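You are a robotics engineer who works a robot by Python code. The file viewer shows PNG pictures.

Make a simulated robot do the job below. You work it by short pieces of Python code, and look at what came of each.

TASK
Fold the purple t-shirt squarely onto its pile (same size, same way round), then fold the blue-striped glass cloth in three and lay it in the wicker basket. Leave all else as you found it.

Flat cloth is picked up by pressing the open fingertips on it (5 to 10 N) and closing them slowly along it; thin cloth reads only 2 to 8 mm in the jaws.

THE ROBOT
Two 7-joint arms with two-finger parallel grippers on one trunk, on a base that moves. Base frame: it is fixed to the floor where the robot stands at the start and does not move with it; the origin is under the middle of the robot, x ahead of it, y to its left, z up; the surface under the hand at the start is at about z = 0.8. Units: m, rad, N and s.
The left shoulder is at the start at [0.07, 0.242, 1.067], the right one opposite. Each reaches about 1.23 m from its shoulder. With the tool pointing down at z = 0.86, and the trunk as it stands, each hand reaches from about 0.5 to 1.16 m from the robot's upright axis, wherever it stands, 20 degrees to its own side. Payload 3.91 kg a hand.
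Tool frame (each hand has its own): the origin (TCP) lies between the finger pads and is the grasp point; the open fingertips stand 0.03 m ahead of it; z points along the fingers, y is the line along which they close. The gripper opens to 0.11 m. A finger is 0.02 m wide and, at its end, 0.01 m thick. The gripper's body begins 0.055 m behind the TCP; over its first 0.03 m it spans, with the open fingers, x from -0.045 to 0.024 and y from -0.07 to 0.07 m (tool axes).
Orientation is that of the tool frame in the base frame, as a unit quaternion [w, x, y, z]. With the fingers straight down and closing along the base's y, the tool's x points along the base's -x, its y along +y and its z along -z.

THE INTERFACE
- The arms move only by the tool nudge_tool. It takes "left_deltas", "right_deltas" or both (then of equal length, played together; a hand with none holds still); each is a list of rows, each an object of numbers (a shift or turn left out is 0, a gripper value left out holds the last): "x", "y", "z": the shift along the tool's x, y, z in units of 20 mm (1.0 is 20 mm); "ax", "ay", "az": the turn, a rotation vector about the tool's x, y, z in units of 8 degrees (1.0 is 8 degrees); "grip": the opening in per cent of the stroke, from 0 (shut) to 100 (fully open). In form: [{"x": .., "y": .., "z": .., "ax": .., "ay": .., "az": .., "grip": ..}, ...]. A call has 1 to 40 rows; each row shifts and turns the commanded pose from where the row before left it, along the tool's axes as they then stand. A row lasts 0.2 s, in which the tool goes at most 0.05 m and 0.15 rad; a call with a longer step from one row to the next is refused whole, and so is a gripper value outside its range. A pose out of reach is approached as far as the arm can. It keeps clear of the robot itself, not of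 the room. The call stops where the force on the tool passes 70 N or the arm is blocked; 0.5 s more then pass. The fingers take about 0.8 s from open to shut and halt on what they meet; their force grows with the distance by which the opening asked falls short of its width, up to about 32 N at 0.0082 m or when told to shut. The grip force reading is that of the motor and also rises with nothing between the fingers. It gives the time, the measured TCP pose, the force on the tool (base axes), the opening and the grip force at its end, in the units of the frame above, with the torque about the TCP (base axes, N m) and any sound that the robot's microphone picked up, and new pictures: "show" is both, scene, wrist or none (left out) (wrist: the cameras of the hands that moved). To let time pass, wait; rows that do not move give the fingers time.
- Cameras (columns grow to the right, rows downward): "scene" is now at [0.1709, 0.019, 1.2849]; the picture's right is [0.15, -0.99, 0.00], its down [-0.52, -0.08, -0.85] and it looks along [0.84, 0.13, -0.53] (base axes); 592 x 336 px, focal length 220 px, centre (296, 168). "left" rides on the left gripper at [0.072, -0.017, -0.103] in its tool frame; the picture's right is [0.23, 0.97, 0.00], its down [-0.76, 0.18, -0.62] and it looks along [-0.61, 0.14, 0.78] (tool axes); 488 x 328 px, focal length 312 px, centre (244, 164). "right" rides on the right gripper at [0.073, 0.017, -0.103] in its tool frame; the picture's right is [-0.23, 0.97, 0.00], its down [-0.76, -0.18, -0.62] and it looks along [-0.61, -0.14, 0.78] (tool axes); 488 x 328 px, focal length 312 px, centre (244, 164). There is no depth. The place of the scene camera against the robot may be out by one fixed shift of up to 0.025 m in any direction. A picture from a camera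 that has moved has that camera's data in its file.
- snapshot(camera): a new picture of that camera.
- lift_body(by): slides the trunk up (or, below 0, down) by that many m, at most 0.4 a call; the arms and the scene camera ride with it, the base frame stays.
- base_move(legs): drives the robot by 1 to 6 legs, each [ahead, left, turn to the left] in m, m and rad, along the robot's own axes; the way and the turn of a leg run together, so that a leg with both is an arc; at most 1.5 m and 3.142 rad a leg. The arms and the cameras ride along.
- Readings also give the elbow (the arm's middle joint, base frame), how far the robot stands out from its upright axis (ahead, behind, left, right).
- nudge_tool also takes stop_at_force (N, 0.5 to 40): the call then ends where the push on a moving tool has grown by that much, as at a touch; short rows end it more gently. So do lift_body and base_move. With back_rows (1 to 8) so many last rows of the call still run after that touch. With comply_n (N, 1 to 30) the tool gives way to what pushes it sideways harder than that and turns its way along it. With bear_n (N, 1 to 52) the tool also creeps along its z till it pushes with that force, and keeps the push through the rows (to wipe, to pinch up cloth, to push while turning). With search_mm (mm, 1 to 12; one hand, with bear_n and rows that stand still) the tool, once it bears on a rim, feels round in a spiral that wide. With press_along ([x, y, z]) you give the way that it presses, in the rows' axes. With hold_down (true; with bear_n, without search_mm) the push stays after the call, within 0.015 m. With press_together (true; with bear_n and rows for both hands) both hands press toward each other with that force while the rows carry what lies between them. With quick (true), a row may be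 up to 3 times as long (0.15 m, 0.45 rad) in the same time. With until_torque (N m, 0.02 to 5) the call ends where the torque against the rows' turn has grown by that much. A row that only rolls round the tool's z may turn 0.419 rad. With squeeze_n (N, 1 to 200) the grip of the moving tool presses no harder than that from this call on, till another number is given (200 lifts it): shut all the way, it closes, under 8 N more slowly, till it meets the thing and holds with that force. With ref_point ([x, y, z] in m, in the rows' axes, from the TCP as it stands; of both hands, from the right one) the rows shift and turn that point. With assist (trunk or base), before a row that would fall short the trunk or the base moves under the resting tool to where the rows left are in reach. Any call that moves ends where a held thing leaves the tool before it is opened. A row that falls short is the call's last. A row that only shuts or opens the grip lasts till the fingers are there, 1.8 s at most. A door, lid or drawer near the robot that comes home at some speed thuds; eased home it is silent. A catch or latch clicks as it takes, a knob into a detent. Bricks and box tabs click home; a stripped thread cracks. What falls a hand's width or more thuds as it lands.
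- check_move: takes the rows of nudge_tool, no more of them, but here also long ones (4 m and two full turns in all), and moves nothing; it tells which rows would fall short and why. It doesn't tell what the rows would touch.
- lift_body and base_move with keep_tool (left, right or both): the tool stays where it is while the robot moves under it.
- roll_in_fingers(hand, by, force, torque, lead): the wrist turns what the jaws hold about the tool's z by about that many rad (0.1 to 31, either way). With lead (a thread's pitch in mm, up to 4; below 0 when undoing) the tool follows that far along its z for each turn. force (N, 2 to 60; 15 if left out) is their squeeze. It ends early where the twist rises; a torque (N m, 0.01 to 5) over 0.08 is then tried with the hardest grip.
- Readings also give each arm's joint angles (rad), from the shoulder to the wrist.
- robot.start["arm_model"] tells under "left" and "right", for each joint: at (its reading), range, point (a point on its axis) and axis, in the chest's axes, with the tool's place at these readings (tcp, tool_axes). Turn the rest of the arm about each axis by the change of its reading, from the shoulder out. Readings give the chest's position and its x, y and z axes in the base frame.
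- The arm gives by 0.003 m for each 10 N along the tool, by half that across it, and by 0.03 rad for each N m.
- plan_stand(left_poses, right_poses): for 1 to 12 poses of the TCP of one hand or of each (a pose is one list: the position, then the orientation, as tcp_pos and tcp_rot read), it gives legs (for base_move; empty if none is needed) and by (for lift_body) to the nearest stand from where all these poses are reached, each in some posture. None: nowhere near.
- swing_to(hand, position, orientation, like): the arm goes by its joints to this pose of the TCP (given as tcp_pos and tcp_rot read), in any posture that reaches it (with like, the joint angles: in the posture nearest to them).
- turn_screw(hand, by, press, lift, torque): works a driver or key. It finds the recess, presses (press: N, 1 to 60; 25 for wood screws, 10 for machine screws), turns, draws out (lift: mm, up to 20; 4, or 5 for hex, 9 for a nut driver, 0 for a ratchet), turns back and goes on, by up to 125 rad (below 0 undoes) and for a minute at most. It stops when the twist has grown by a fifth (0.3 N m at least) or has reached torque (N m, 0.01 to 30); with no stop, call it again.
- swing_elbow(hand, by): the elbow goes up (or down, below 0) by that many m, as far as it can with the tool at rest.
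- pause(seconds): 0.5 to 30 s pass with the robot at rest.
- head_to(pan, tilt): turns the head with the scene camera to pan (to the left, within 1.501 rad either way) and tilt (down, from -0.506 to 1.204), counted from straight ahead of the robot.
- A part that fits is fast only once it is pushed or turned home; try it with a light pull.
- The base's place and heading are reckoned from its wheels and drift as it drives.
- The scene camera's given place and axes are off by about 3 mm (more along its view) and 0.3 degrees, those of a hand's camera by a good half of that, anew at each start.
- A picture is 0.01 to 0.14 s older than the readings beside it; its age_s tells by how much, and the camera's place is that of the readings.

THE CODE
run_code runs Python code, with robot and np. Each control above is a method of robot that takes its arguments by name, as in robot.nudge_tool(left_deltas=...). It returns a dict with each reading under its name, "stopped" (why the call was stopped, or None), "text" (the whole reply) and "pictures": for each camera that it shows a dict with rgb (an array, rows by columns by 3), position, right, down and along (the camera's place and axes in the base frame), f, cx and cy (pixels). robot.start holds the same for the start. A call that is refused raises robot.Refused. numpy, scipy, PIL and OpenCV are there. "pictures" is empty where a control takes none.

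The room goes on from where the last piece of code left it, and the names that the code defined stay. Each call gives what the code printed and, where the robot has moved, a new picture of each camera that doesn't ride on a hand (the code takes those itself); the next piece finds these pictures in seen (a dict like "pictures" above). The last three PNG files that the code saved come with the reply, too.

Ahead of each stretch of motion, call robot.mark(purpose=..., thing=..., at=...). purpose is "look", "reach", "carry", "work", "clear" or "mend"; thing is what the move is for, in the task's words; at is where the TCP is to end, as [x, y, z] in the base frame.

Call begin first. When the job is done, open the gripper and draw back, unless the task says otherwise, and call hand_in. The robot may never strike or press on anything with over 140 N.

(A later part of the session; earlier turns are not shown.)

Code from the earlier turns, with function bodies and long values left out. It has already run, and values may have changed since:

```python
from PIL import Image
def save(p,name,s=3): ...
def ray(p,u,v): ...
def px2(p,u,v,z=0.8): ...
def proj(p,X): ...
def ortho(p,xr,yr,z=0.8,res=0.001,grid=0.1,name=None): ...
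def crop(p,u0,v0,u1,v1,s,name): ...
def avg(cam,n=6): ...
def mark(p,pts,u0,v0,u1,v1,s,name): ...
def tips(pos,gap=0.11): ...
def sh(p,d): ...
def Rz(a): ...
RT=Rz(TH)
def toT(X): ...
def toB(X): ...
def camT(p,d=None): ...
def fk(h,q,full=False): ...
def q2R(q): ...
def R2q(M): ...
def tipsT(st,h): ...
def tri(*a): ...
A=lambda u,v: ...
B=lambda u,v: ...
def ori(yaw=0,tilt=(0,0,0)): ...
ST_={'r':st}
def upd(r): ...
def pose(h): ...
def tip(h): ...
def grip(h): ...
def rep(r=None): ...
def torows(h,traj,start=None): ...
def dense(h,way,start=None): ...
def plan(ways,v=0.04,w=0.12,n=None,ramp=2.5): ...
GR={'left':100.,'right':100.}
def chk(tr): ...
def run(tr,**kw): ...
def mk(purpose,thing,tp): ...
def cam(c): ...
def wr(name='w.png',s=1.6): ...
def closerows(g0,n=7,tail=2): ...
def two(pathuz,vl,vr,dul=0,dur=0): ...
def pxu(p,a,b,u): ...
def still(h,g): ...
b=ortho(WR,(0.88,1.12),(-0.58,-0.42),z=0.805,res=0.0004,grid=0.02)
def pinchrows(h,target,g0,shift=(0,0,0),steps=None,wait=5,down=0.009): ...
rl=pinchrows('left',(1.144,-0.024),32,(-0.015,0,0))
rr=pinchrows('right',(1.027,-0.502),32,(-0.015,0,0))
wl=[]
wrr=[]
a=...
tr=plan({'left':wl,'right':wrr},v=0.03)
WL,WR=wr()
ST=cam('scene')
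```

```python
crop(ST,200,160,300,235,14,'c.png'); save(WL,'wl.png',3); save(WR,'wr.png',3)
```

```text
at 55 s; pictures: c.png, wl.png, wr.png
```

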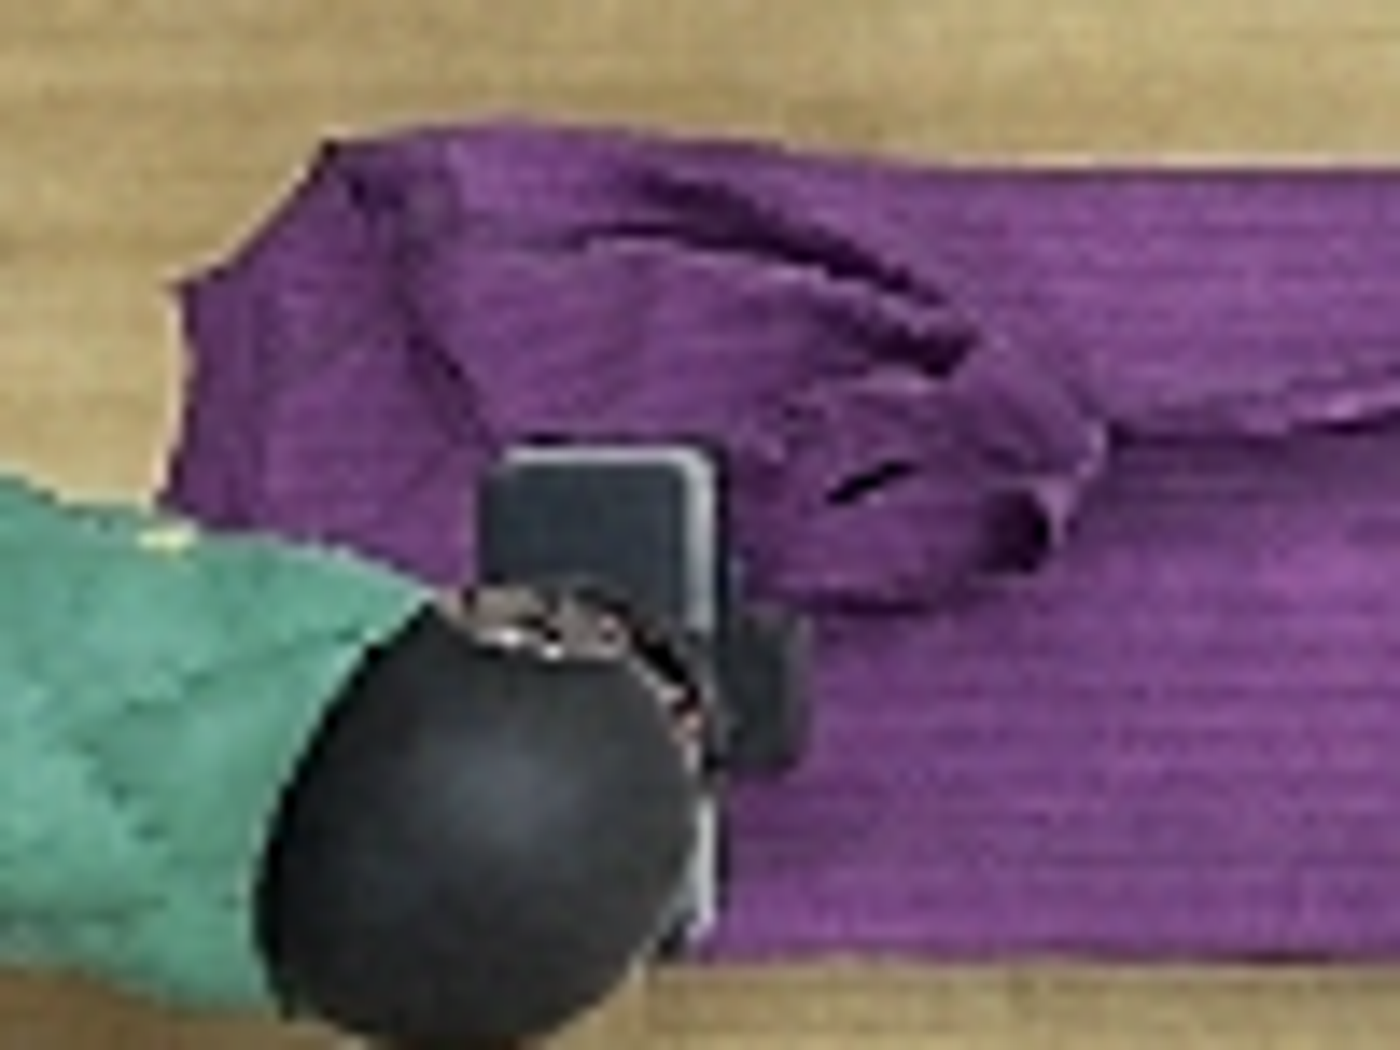

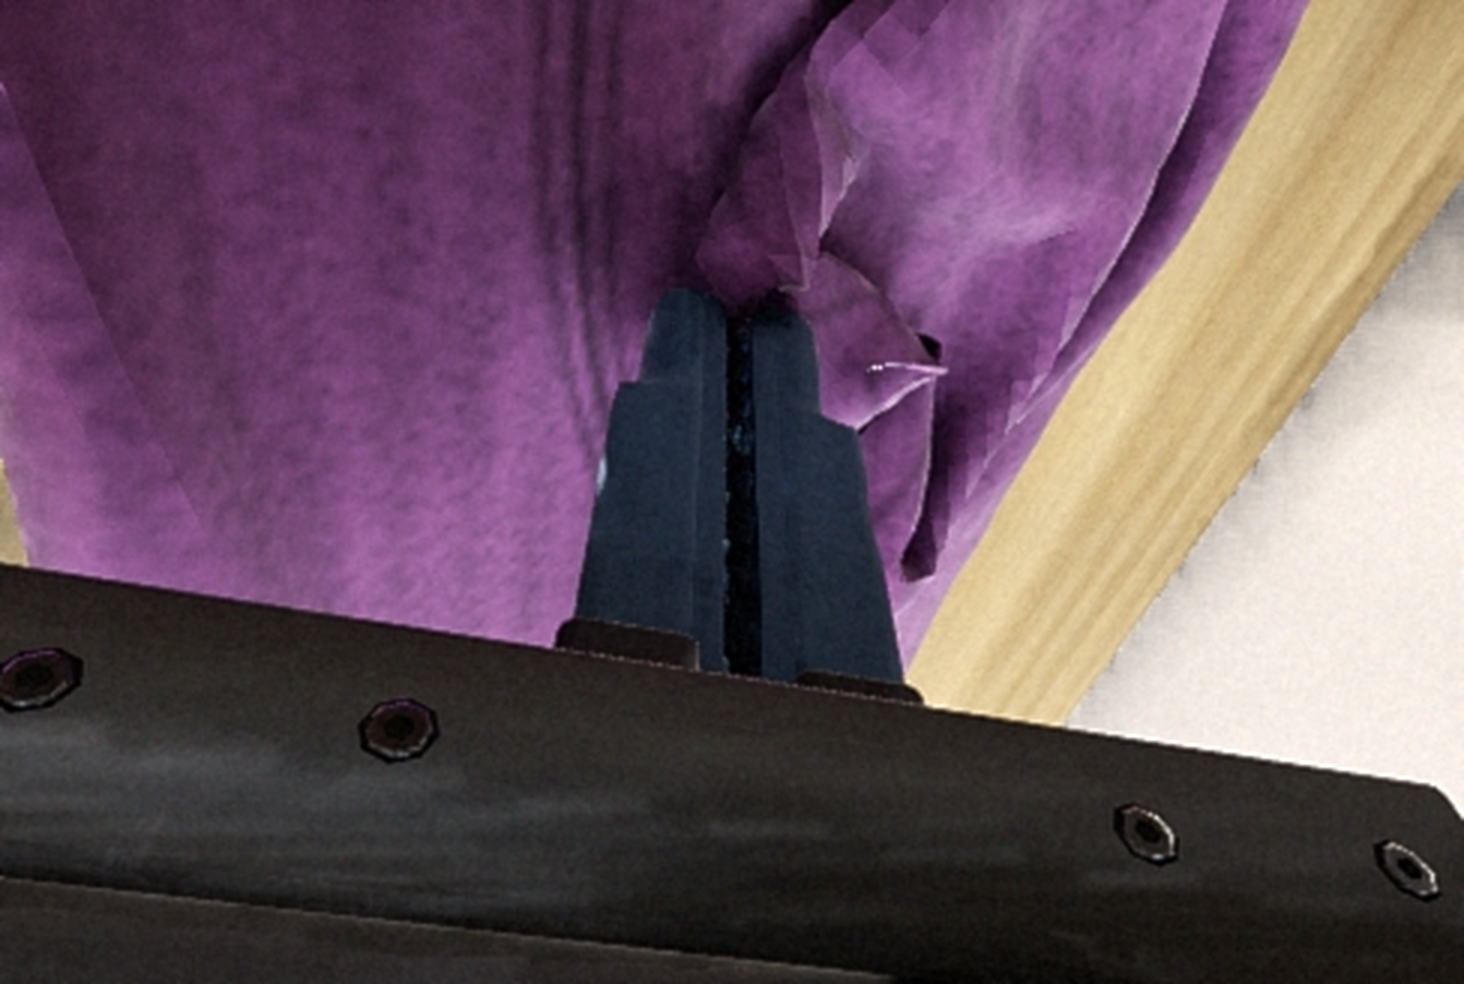

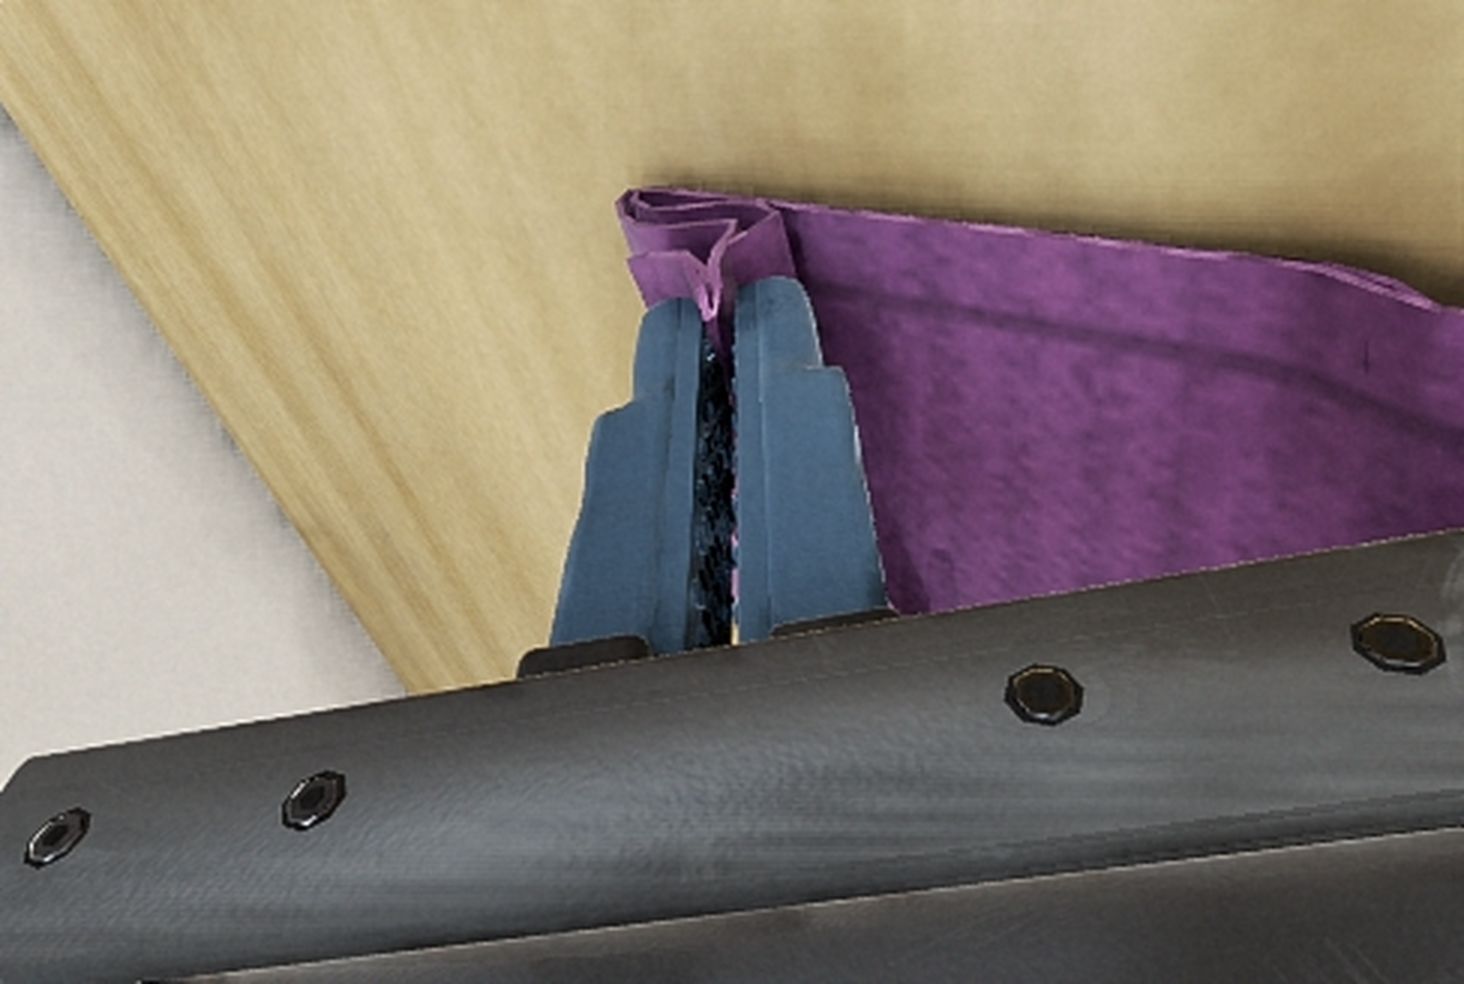

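```python
def chkway(ways,dv=(0,0,0)):
    tr={h:[(np.array(w[0])-np.array(dv),w[1],None) for w in wy] for h,wy in ways.items()}
    return chk(tr)
def hf(yl,tilt=45):
    L=[([0.80,0.0,0.95],ori(-90),None),([0.94,0.115,0.803],ori(yl),None),([0.94,-0.15,1.08],ori(yl,(tilt/2,0,0)),None),([0.94,-0.48,0.84],ori(yl,(tilt,0,0)),None)]
    R_=[([0.85,-0.5,0.95],ori(45),None),([0.73,0.115,0.803],ori(0),None),([0.73,-0.15,1.08],ori(0,(tilt/2,0,0)),None),([0.73,-0.48,0.84],ori(0,(tilt,0,0)),None)]
    return {'left':L,'right':R_}
print(ori(0,(45,0,0))[:,2])
for yl in (0,-180):
  for dv in (0,-0.1,-0.2,-0.3):
    try: print(yl,dv,chkway(hf(yl),(0,dv,0)))
    except Exception as e: print(yl,dv,e)
```

```text
[ 0.          0.70710678 -0.70710678]
0 0 left hand would fall short: row 4 (row 4: the arm would meet the robot's body; short by 0.047 m and 0.052 rad; no clear posture reaches the last pose from here; it does with the base 0.0 m ahead and -0.1 to the left; it does with the tool turned by [-0.157, -0.157, -0.122] rad about the base axes; with assist the robot looks for a place from which the rows are in reach)
0 -0.1 every row is in reach
0 -0.2 right hand would fall short: row 2 (row 2: the arm would meet the robot's body; short by 0.022 m and 0.035 rad; another posture of the arm reaches the last pose; with assist the robot looks for a place from which the rows are in reach)
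0 -0.3 right hand would fall short: row 2, 3 (row 2: the arm would meet the robot's body; short by 0.122 m and 0.157 rad; another posture of the arm reaches the last pose; with assist the robot looks for a place from which the rows are in reach)
-180 0 left hand would fall short: row 4 (row 4: the arm would meet the robot's body; short by 0.055 m and 0.035 rad; no clear posture reaches the last pose from here; it does with the base 0.0 m ahead and -0.1 to the left; it does with the tool turned by [-0.157, -0.157, -0.122] rad about the base axes; with assist the robot looks for a place from which the rows are in reach)
-180 -0.1 every row is in reach
-180 -0.2 right hand would fall short: row 2 (row 2: the arm would meet the robot's body; short by 0.022 m and 0.035 rad; another posture of the arm reaches the last pose; with assist the robot looks for a place from which the rows are in reach)
-180 -0.3 right hand would fall short: row 2, 3 (row 2: the arm would meet the robot's body; short by 0.122 m and 0.157 rad; another posture of the arm reaches the last pose; with assist the robot looks for a place from which the rows are in reach)
at 55 s; pictures: scene
```

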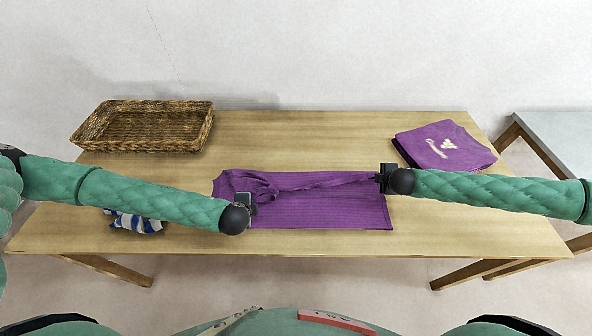

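```python
mk('clear','purple t-shirt',[0.88,0.13,0.95])
t1=plan({'left':[([0.786,0.0,0.828],None,None)],'right':[([0.9215,-0.5015,0.826],None,None)]},n=2,ramp=0.5)
GR.update(left=24,right=24)
wl=[([0.757,0.0,0.846],ori(-90,(0,-40,0)),28),([0.77,0.03,0.90],ori(-100,(0,-30,0)),28),([0.93,0.15,0.95],ori(-160),28)]
wrr=[([0.893,-0.5015,0.842],ori(90,(0,-40,0)),28),([0.85,-0.48,0.90],ori(80,(0,-30,0)),28),([0.66,-0.22,0.95],ori(30),28)]
tr0={h:t1[h]+[(t1[h][-1][0],t1[h][-1][1],24)] for h in t1}
_d=dense
def plan_from(starts,ways,**kw):
    global dense
    keep=dict(ST_['r'])
    r2=dict(keep)
    for h,(tp,M) in starts.items():
        r2[h+'_tcp_pos']=toB(np.array(tp)-M[:,2]*0.03); r2[h+'_tcp_rot']=R2q(RT@M)
    ST_['r']=r2
    try: return plan(ways,**kw)
    finally: ST_['r']=keep
t2=plan_from({h:tr0[h][-1][:2] for h in tr0},{'left':wl,'right':wrr},v=0.042)
tr={h:tr0[h]+t2[h] for h in tr0}
print(len(tr['left']),chk(tr))
r=run(tr)
ST=cam('scene'); ortho(ST,(0.6,1.1),(-0.6,0.3),z=0.81,res=0.0006,grid=0.05,name='o.png'); WL,WR=wr()
```

```text
19 every row is in reach
t 60.2 stopped: None
  left tip [0.93   0.151  0.9486] z [ 0. -0. -1.] y [ 0.34 -0.94  0.  ] F [-0.1  0.  -0.1] gap 0.03 0.1 q [ 1.7   0.98 -2.12  1.99  1.44 -1.13 -1.77] elb [0.65 0.51 1.39]
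  right tip [ 0.6594 -0.2206  0.9506] z [-0. -0. -1.] y [-0.5   0.86 -0.  ] F [-0.1 -0.1 -0.3] gap 0.0304 0.0 q [ 0.93  0.69 -1.47  2.46  1.01 -1.75  1.17] elb [ 0.68 -0.72  1.11]
  > left joints allow a turn about the tool's z of: [1.222, -4.712]
  > right joints allow a turn about the tool's z of: [1.92, -4.712]
at 60 s; pictures: scene, o.png, w.png
```

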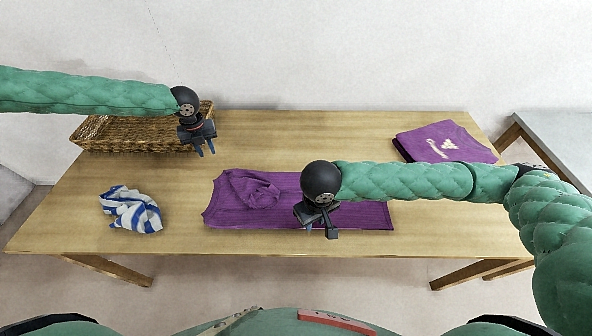

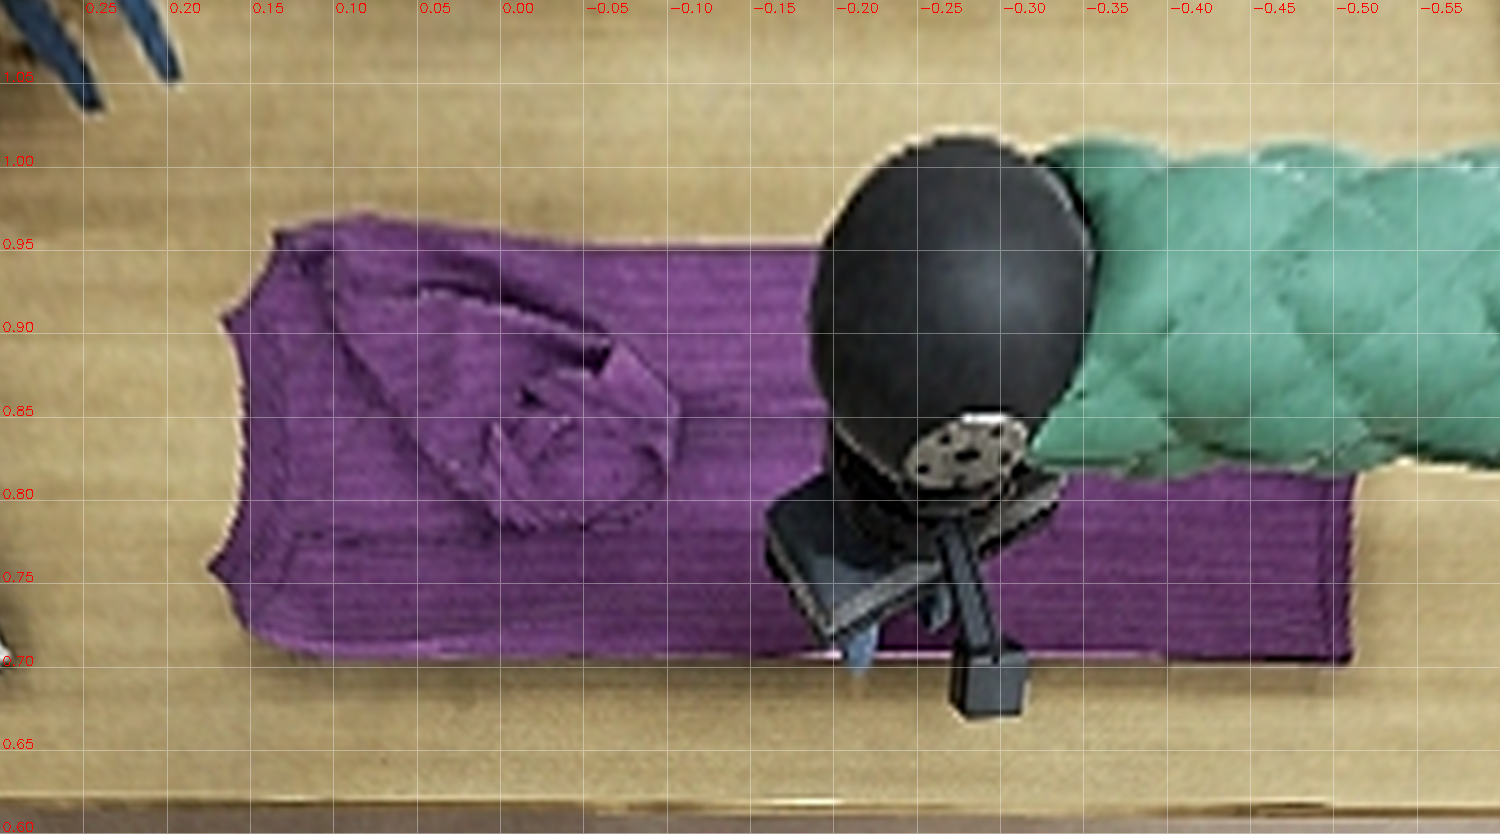

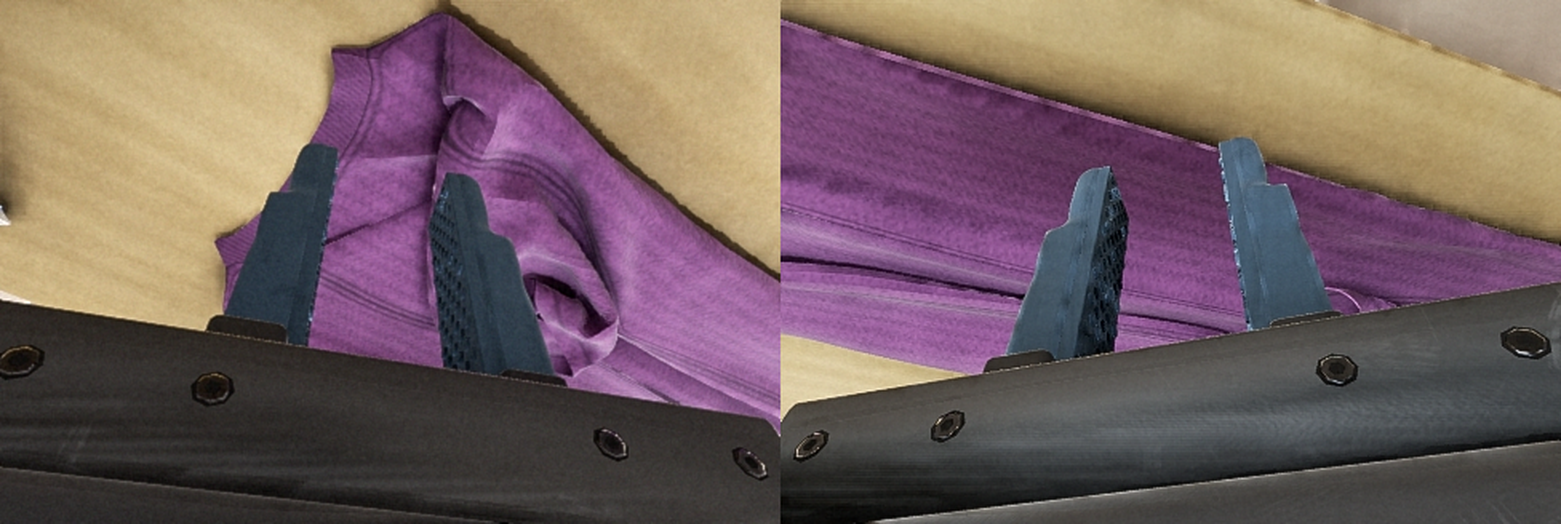

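```python
crop(ST,200,160,300,235,14,'c.png'); crop(WL,200,0,460,250,5,'wl.png'); save(WR,'wr.png',3)
```

```text
at 60 s; pictures: c.png, wl.png, wr.png
```

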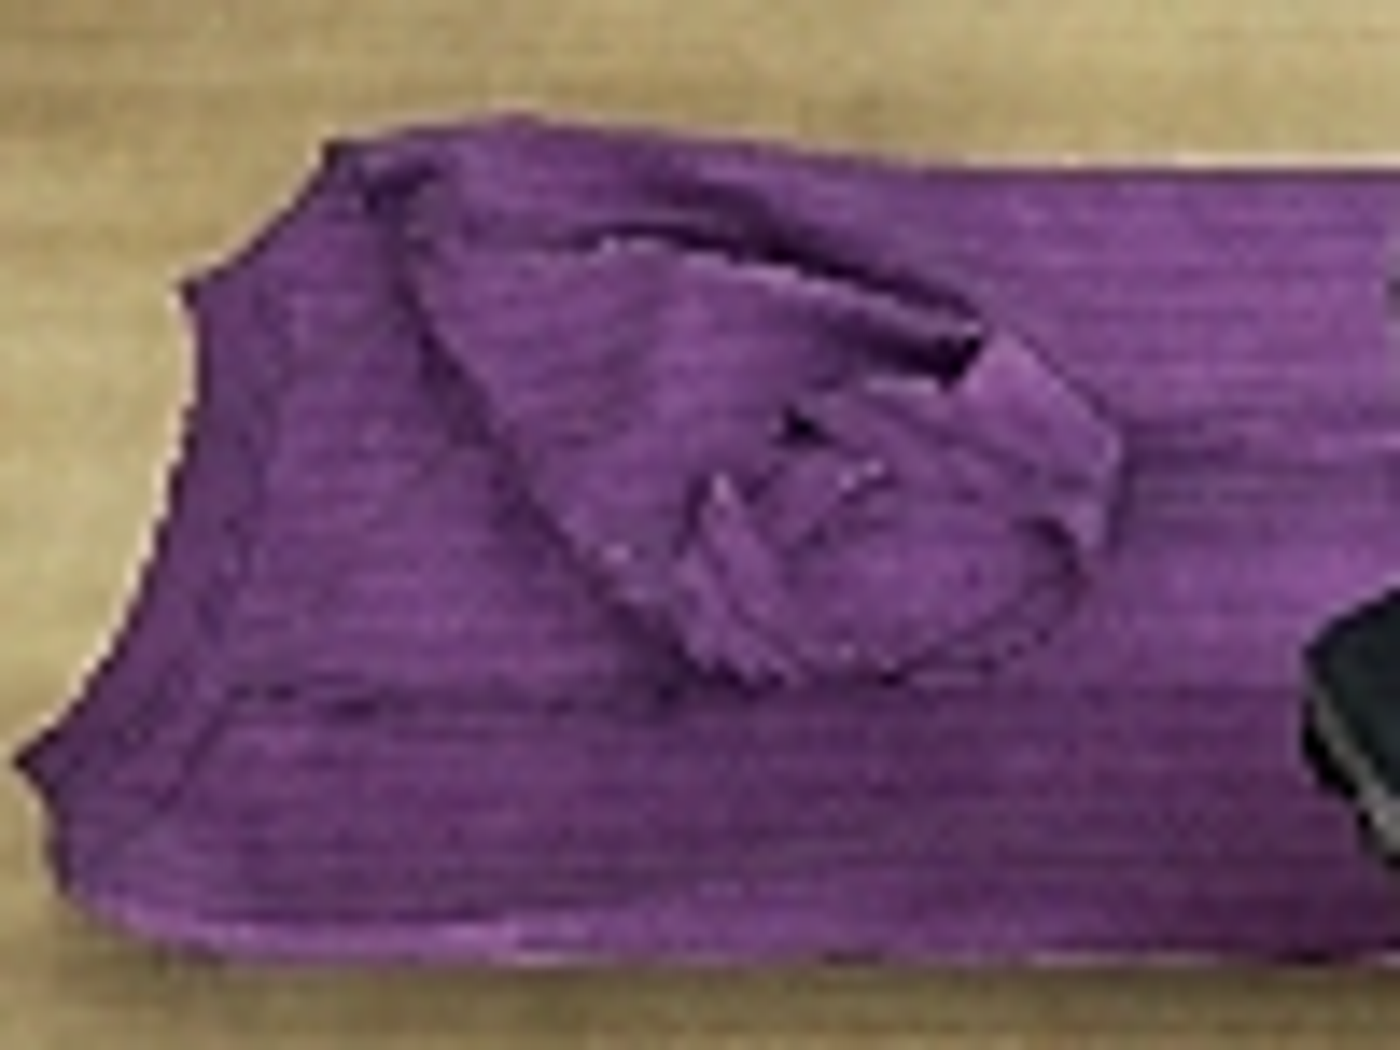

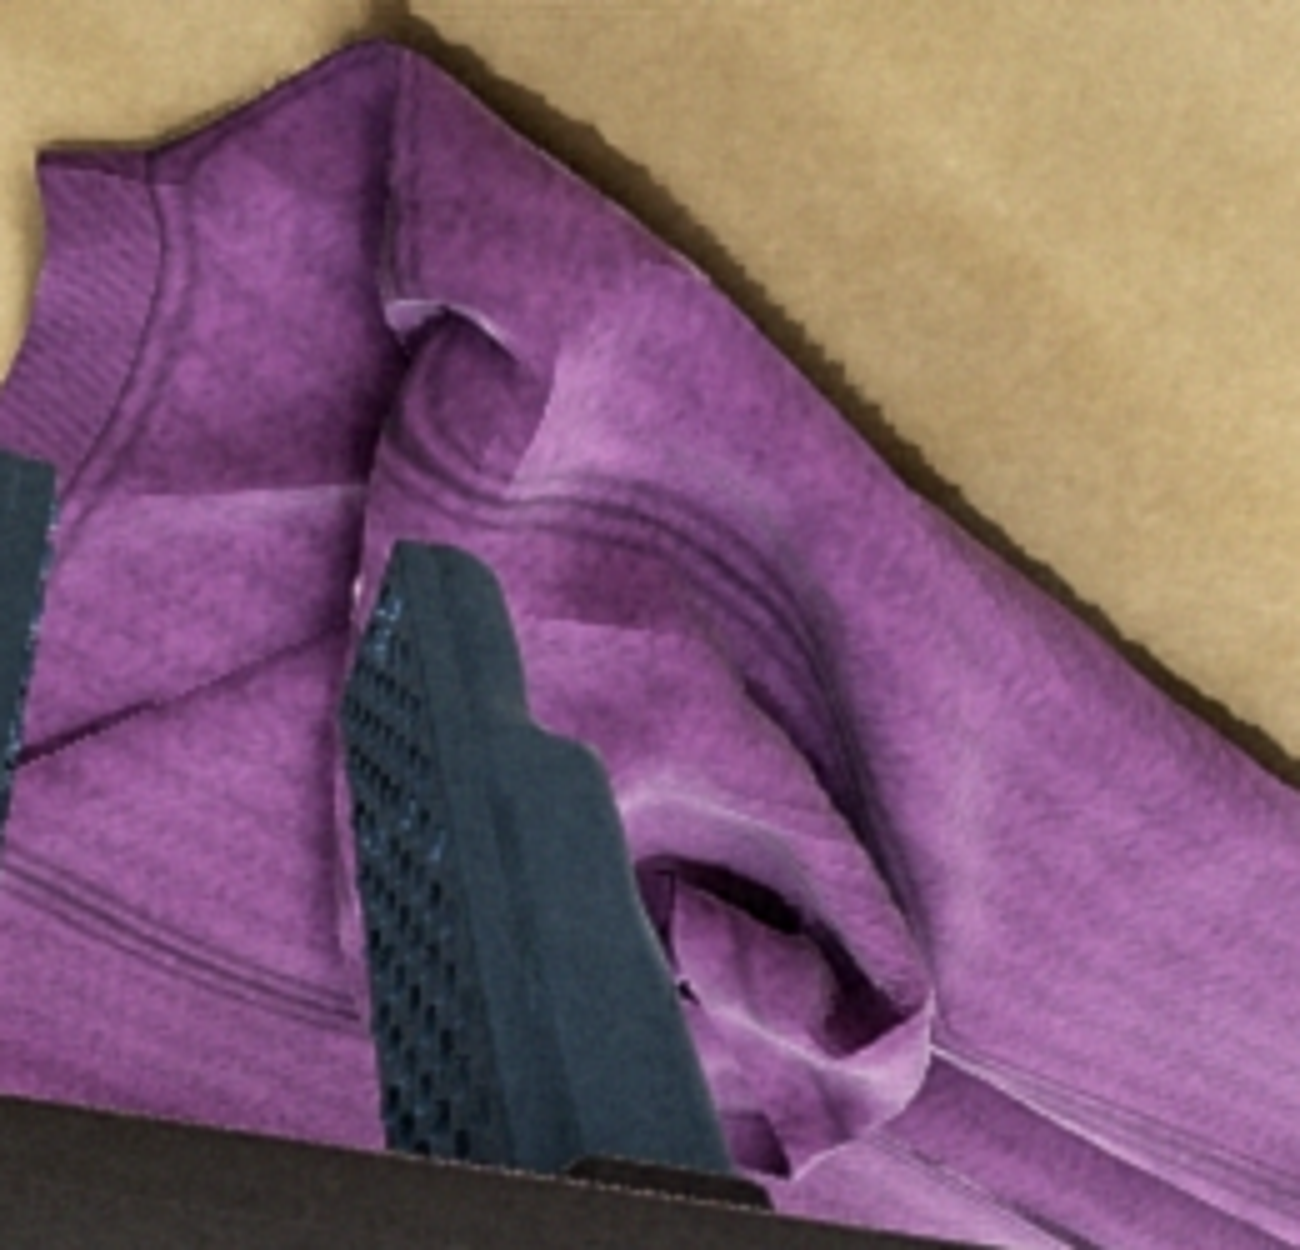

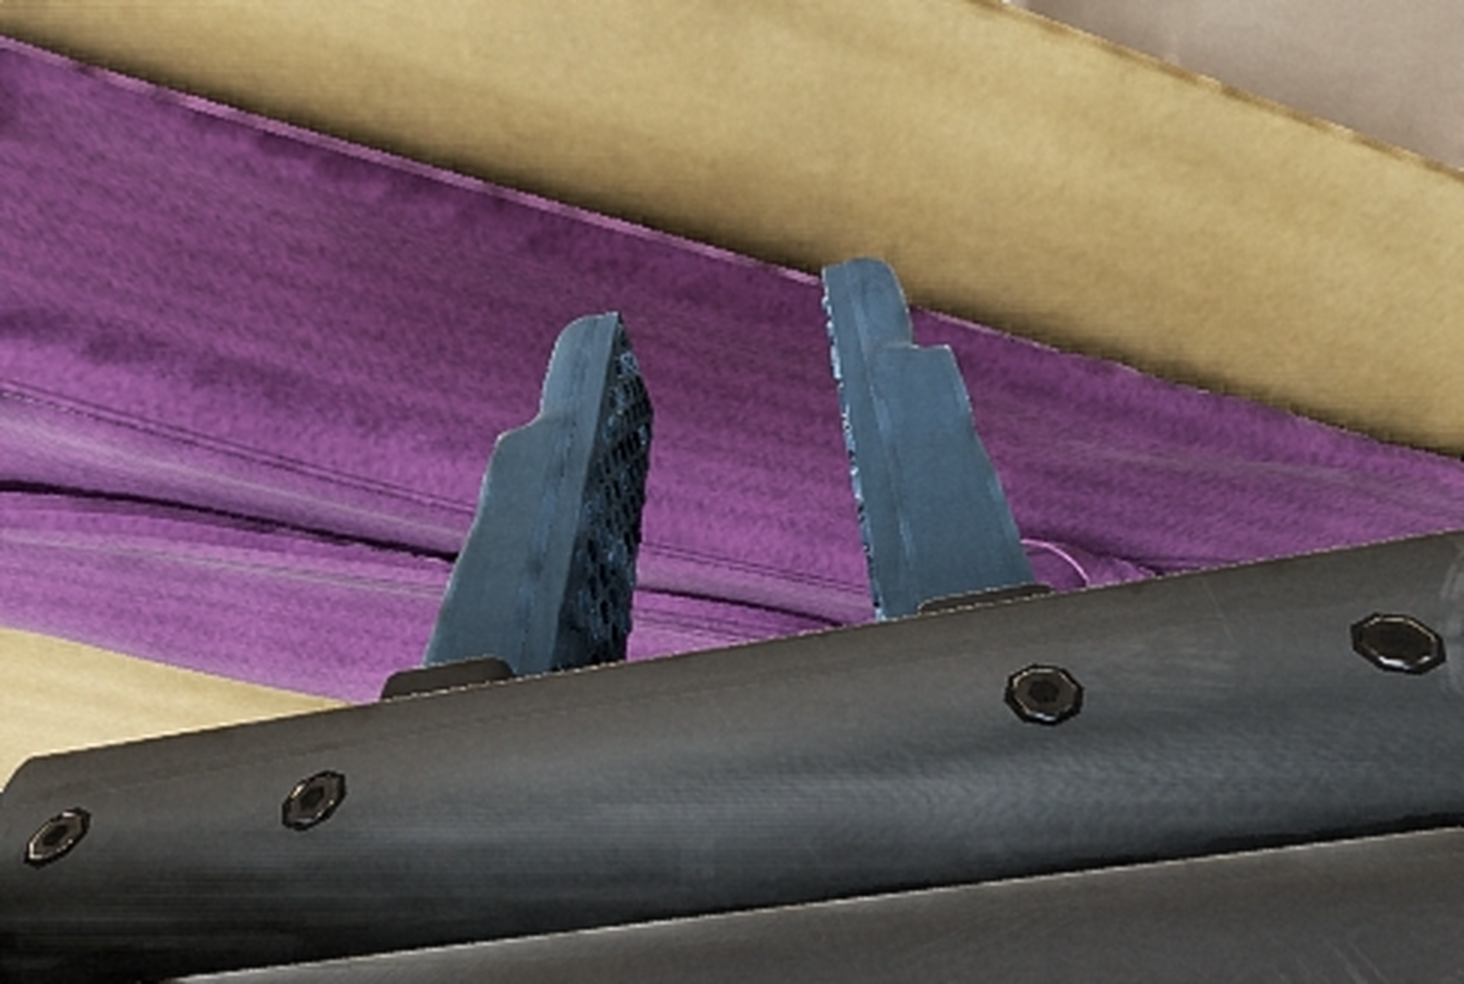

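```python
mk('reach','purple t-shirt',[0.943,0.109,0.83])
r=upd(robot.base_move(legs=[[0.0,-0.12,0.0]],keep_tool='both')); rep(); print(r['robot x, y, heading'],toT([*r['robot x, y, heading'][:2],0]))
GR.update(left=29,right=29)
tr=plan({'left':[([0.943,0.115,0.89],ori(-180),29),([0.943,0.109,0.832],ori(-180),29)],'right':[([0.725,0.085,0.89],ori(0),29),([0.733,0.116,0.828],ori(0),29)]},v=0.04)
c=chk(tr); print(len(tr['left']),c)
if 'every' in c:
    r=run(tr)
    WL,WR=wr(); ST=cam('scene'); ortho(ST,(0.6,1.1),(-0.6,0.3),z=0.81,res=0.0006,grid=0.05,name='o.png')
    a=ortho(WL,(0.86,1.02),(0.0,0.22),z=0.81,res=0.0003,grid=0.02)
    b=ortho(WR,(0.66,0.82),(0.0,0.22),z=0.81,res=0.0003,grid=0.02)
    Image.fromarray(np.hstack([a[:533],b[:533]])).save('c.png')
```

```text
t 63.3 stopped: None
  left tip [0.9299 0.1521 0.9488] z [ 0. -0. -1.] y [ 0.34 -0.94  0.  ] F [-0.1  0.  -0.2] gap 0.03 0.1 q [ 1.72  1.15 -2.14  1.93  1.46 -1.14 -2.  ] elb [0.57 0.44 1.39]
  right tip [ 0.6591 -0.2194  0.9498] z [-0. -0. -1.] y [-0.5   0.86 -0.  ] F [ 0.   0.1 -0.3] gap 0.0304 0.1 q [ 0.94  0.41 -1.49  2.32  1.   -1.82  1.29] elb [ 0.74 -0.7   1.07]
[0.2955, -0.2391, 0.157] [ 0.25546762 -0.28146999  0.        ]
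13 every row is in reach
t 66.4 stopped: None
  left tip [0.9426 0.1085 0.8319] z [-0.  0. -1.] y [ 0. -1. -0.] F [-0.   0.6  0.3] gap 0.03 0.0 q [ 1.57  0.98 -2.19  1.82  1.38 -0.98 -2.24] elb [0.65 0.4  1.35]
  right tip [0.7331 0.1154 0.8286] z [-0.  0. -1.] y [-0.  1.  0.] F [ 0.1 -0.2 -0.2] gap 0.0304 0.1 q [ 0.92 -0.18 -1.59  1.5   0.92 -1.62  1.67] elb [ 0.75 -0.39  1.05]
  > left joints allow a turn about the tool's z of: [0.698, -5.236]
  > right joints allow a turn about the tool's z of: [1.571, -4.712]
at 66 s; pictures: scene, w.png, o.png, c.png
```

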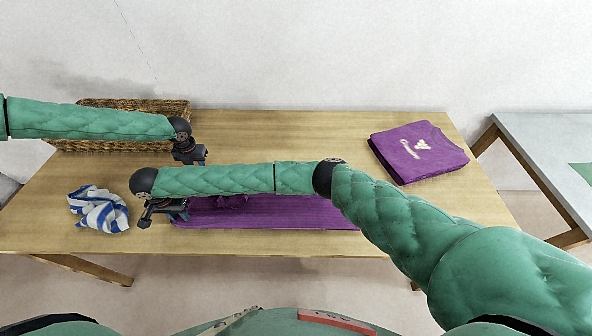

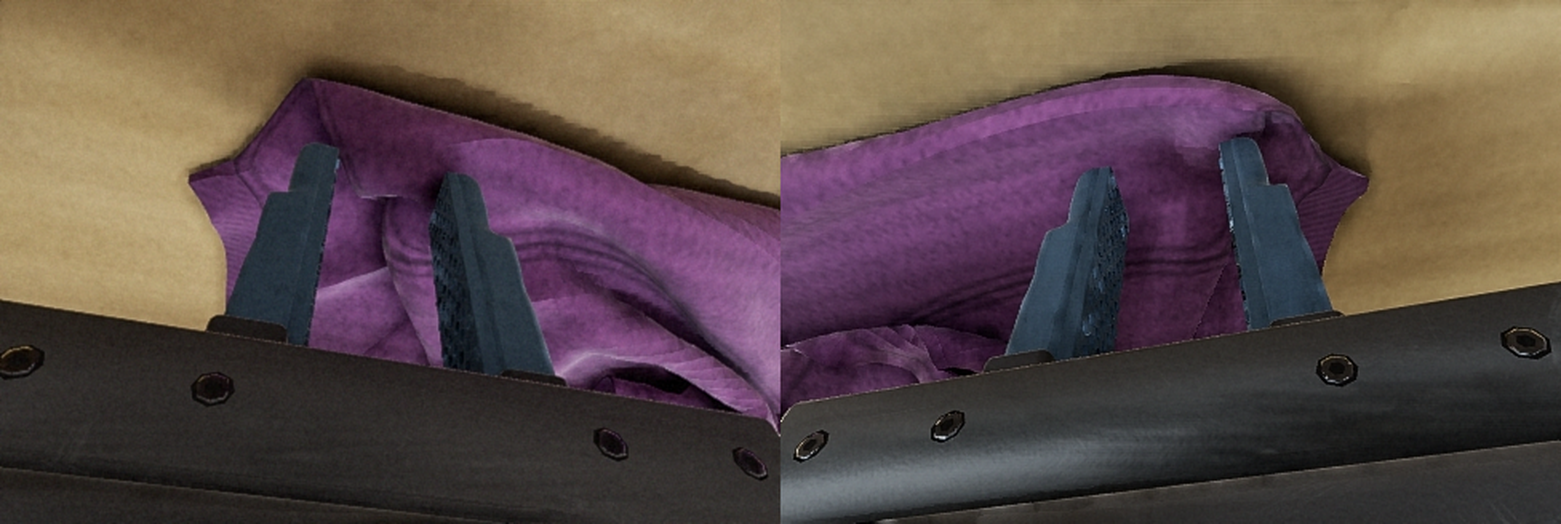

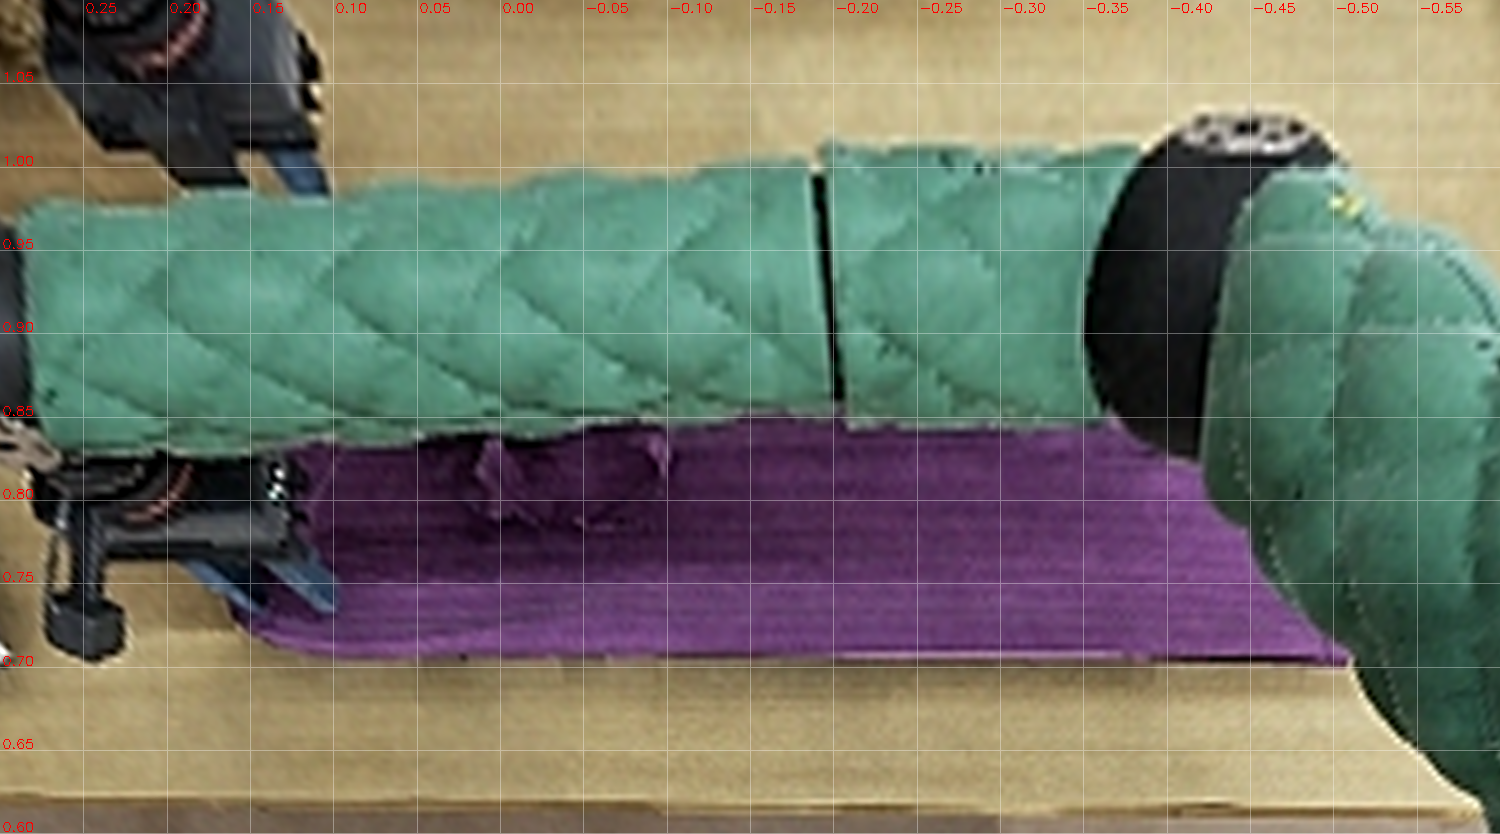

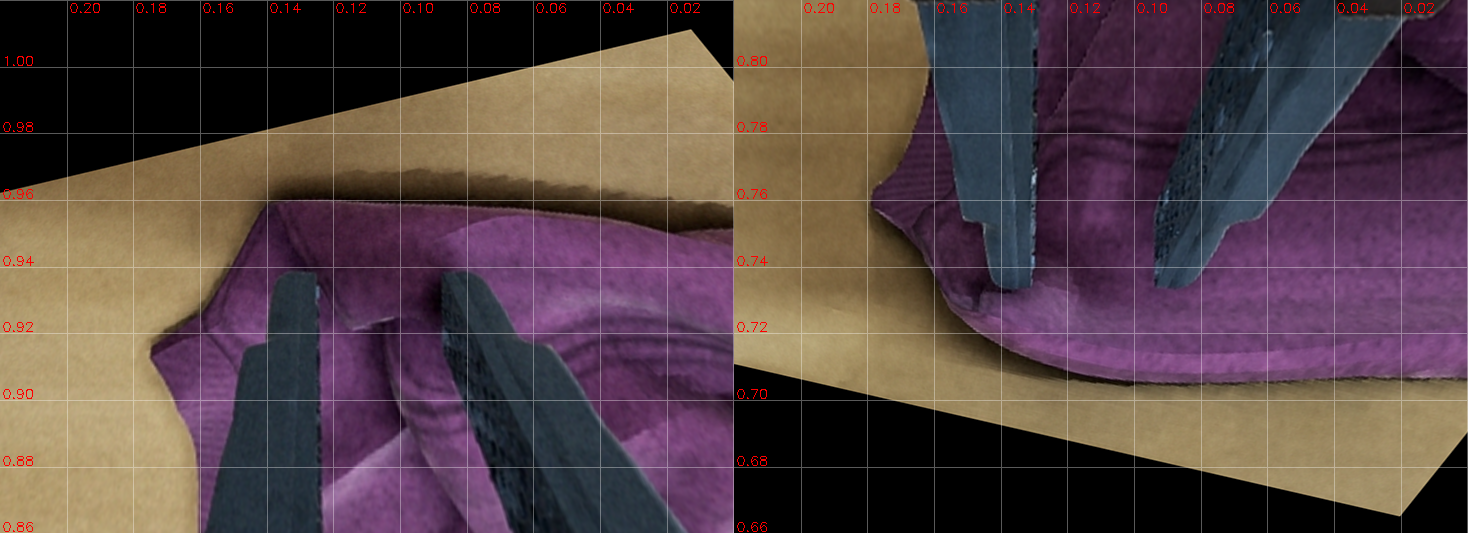

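```python
rl=pinchrows('left',(0.944,0.107),36,(0,-0.015,0),down=0.021); rr=pinchrows('right',(0.733,0.118),36,(0,-0.015,0),down=0.018)
rl[0]['grip']=36; rr[0]['grip']=36
mk('reach','purple t-shirt',[0.944,0.092,0.804])
r=upd(robot.nudge_tool(left_deltas=rl,right_deltas=rr,bear_n=8)); GR.update(left=0,right=0); rep()
WL,WR=wr()
```

```text
t 69.5 stopped: None
  left tip [0.9459 0.0928 0.8043] z [ 0.  0. -1.] y [ 0. -1. -0.] F [-1.1  2.5  8.1] gap 0.0053 5.7 q [ 1.52  0.94 -2.17  1.79  1.36 -0.95 -2.22] elb [0.66 0.38 1.33]
  right tip [0.7327 0.1051 0.804 ] z [ 0.    0.01 -1.  ] y [-0.    1.    0.01] F [0.8 2.3 8.9] gap 0.0049 6.0 q [ 0.9  -0.15 -1.6   1.5   0.89 -1.59  1.66] elb [ 0.74 -0.4   1.04]
  > left joints allow a turn about the tool's z of: [0.698, -5.236]
  > right joints allow a turn about the tool's z of: [1.571, -4.712]
at 69 s; pictures: scene, w.png
```

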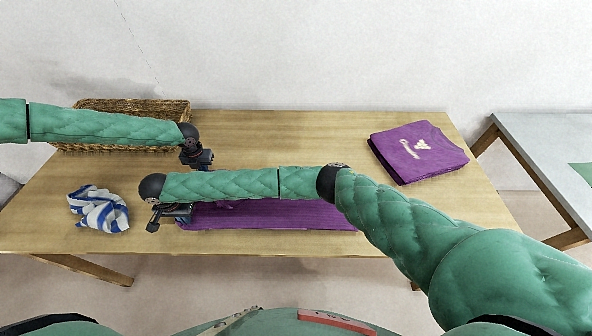

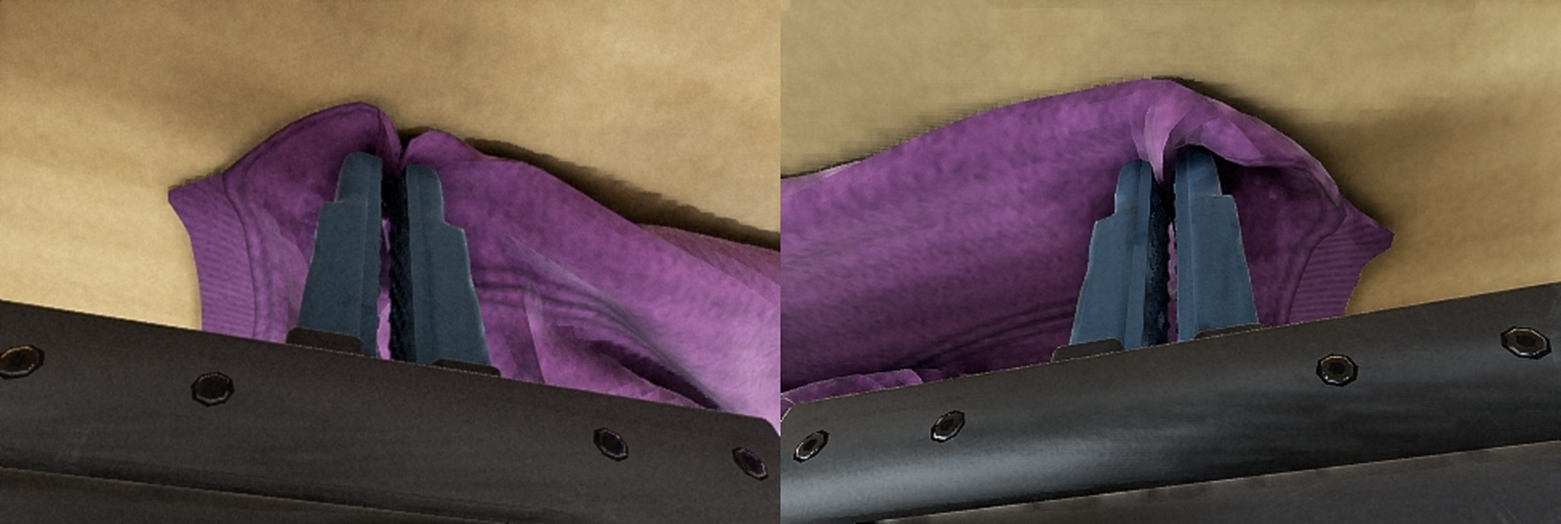

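```python
pth=[(0.04,0.07,3),(-0.047,0.16,10),(-0.128,0.235,18),(-0.19,0.252,24),(-0.25,0.225,30),(-0.33,0.152,37),(-0.41,0.078,44),(-0.463,0.034,48)]
wl=[([0.945,v,0.802+h],ori(-180,(t,0,0)),None) for v,h,t in pth]
wrr=[([0.729,v+0.011*(1-(i+1)/4),0.802+h],ori(0,(t,0,0)),None) for i,(v,h,t) in enumerate(pth)]
for i in range(4,8): wrr[i][0][1]=pth[i][0]-0.001*(i-3)
tr=plan({'left':wl,'right':wrr},v=0.032)
c=chk(tr); print(len(tr['left']),c)
if 'every' in c:
    mk('work','purple t-shirt',wl[-1][0])
    r=run(tr)
    WL,WR=wr(); ST=cam('scene'); save(ST,'scene.png',3); ortho(ST,(0.6,1.1),(-0.7,0.0),z=0.82,res=0.0005,grid=0.05,name='o.png')
```

```text
26 every row is in reach
t 75.8 stopped: None
  left tip [ 0.9442 -0.4641  0.8342] z [ 0.    0.74 -0.67] y [-0.   -0.67 -0.74] F [-0.4  0.6  0.1] gap 0.0027 31.9 q [ 1.41 -0.29 -2.22  1.09  1.57 -1.79 -1.72] elb [ 0.82 -0.22  1.27]
  right tip [ 0.7283 -0.4688  0.837 ] z [-0.    0.74 -0.67] y [0.01 0.67 0.74] F [ 0.2  0.4 -0.4] gap 0.0046 5.1 q [ 0.43  1.17 -1.13  2.15  1.57 -0.66  0.57] elb [ 0.44 -1.01  1.16]
  > left joints allow a turn about the tool's z of: [1.222, -4.712]
  > right joints allow a turn about the tool's z of: [2.443, -3.491]
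at 77 s; pictures: scene, w.png, scene.png, o.png
```

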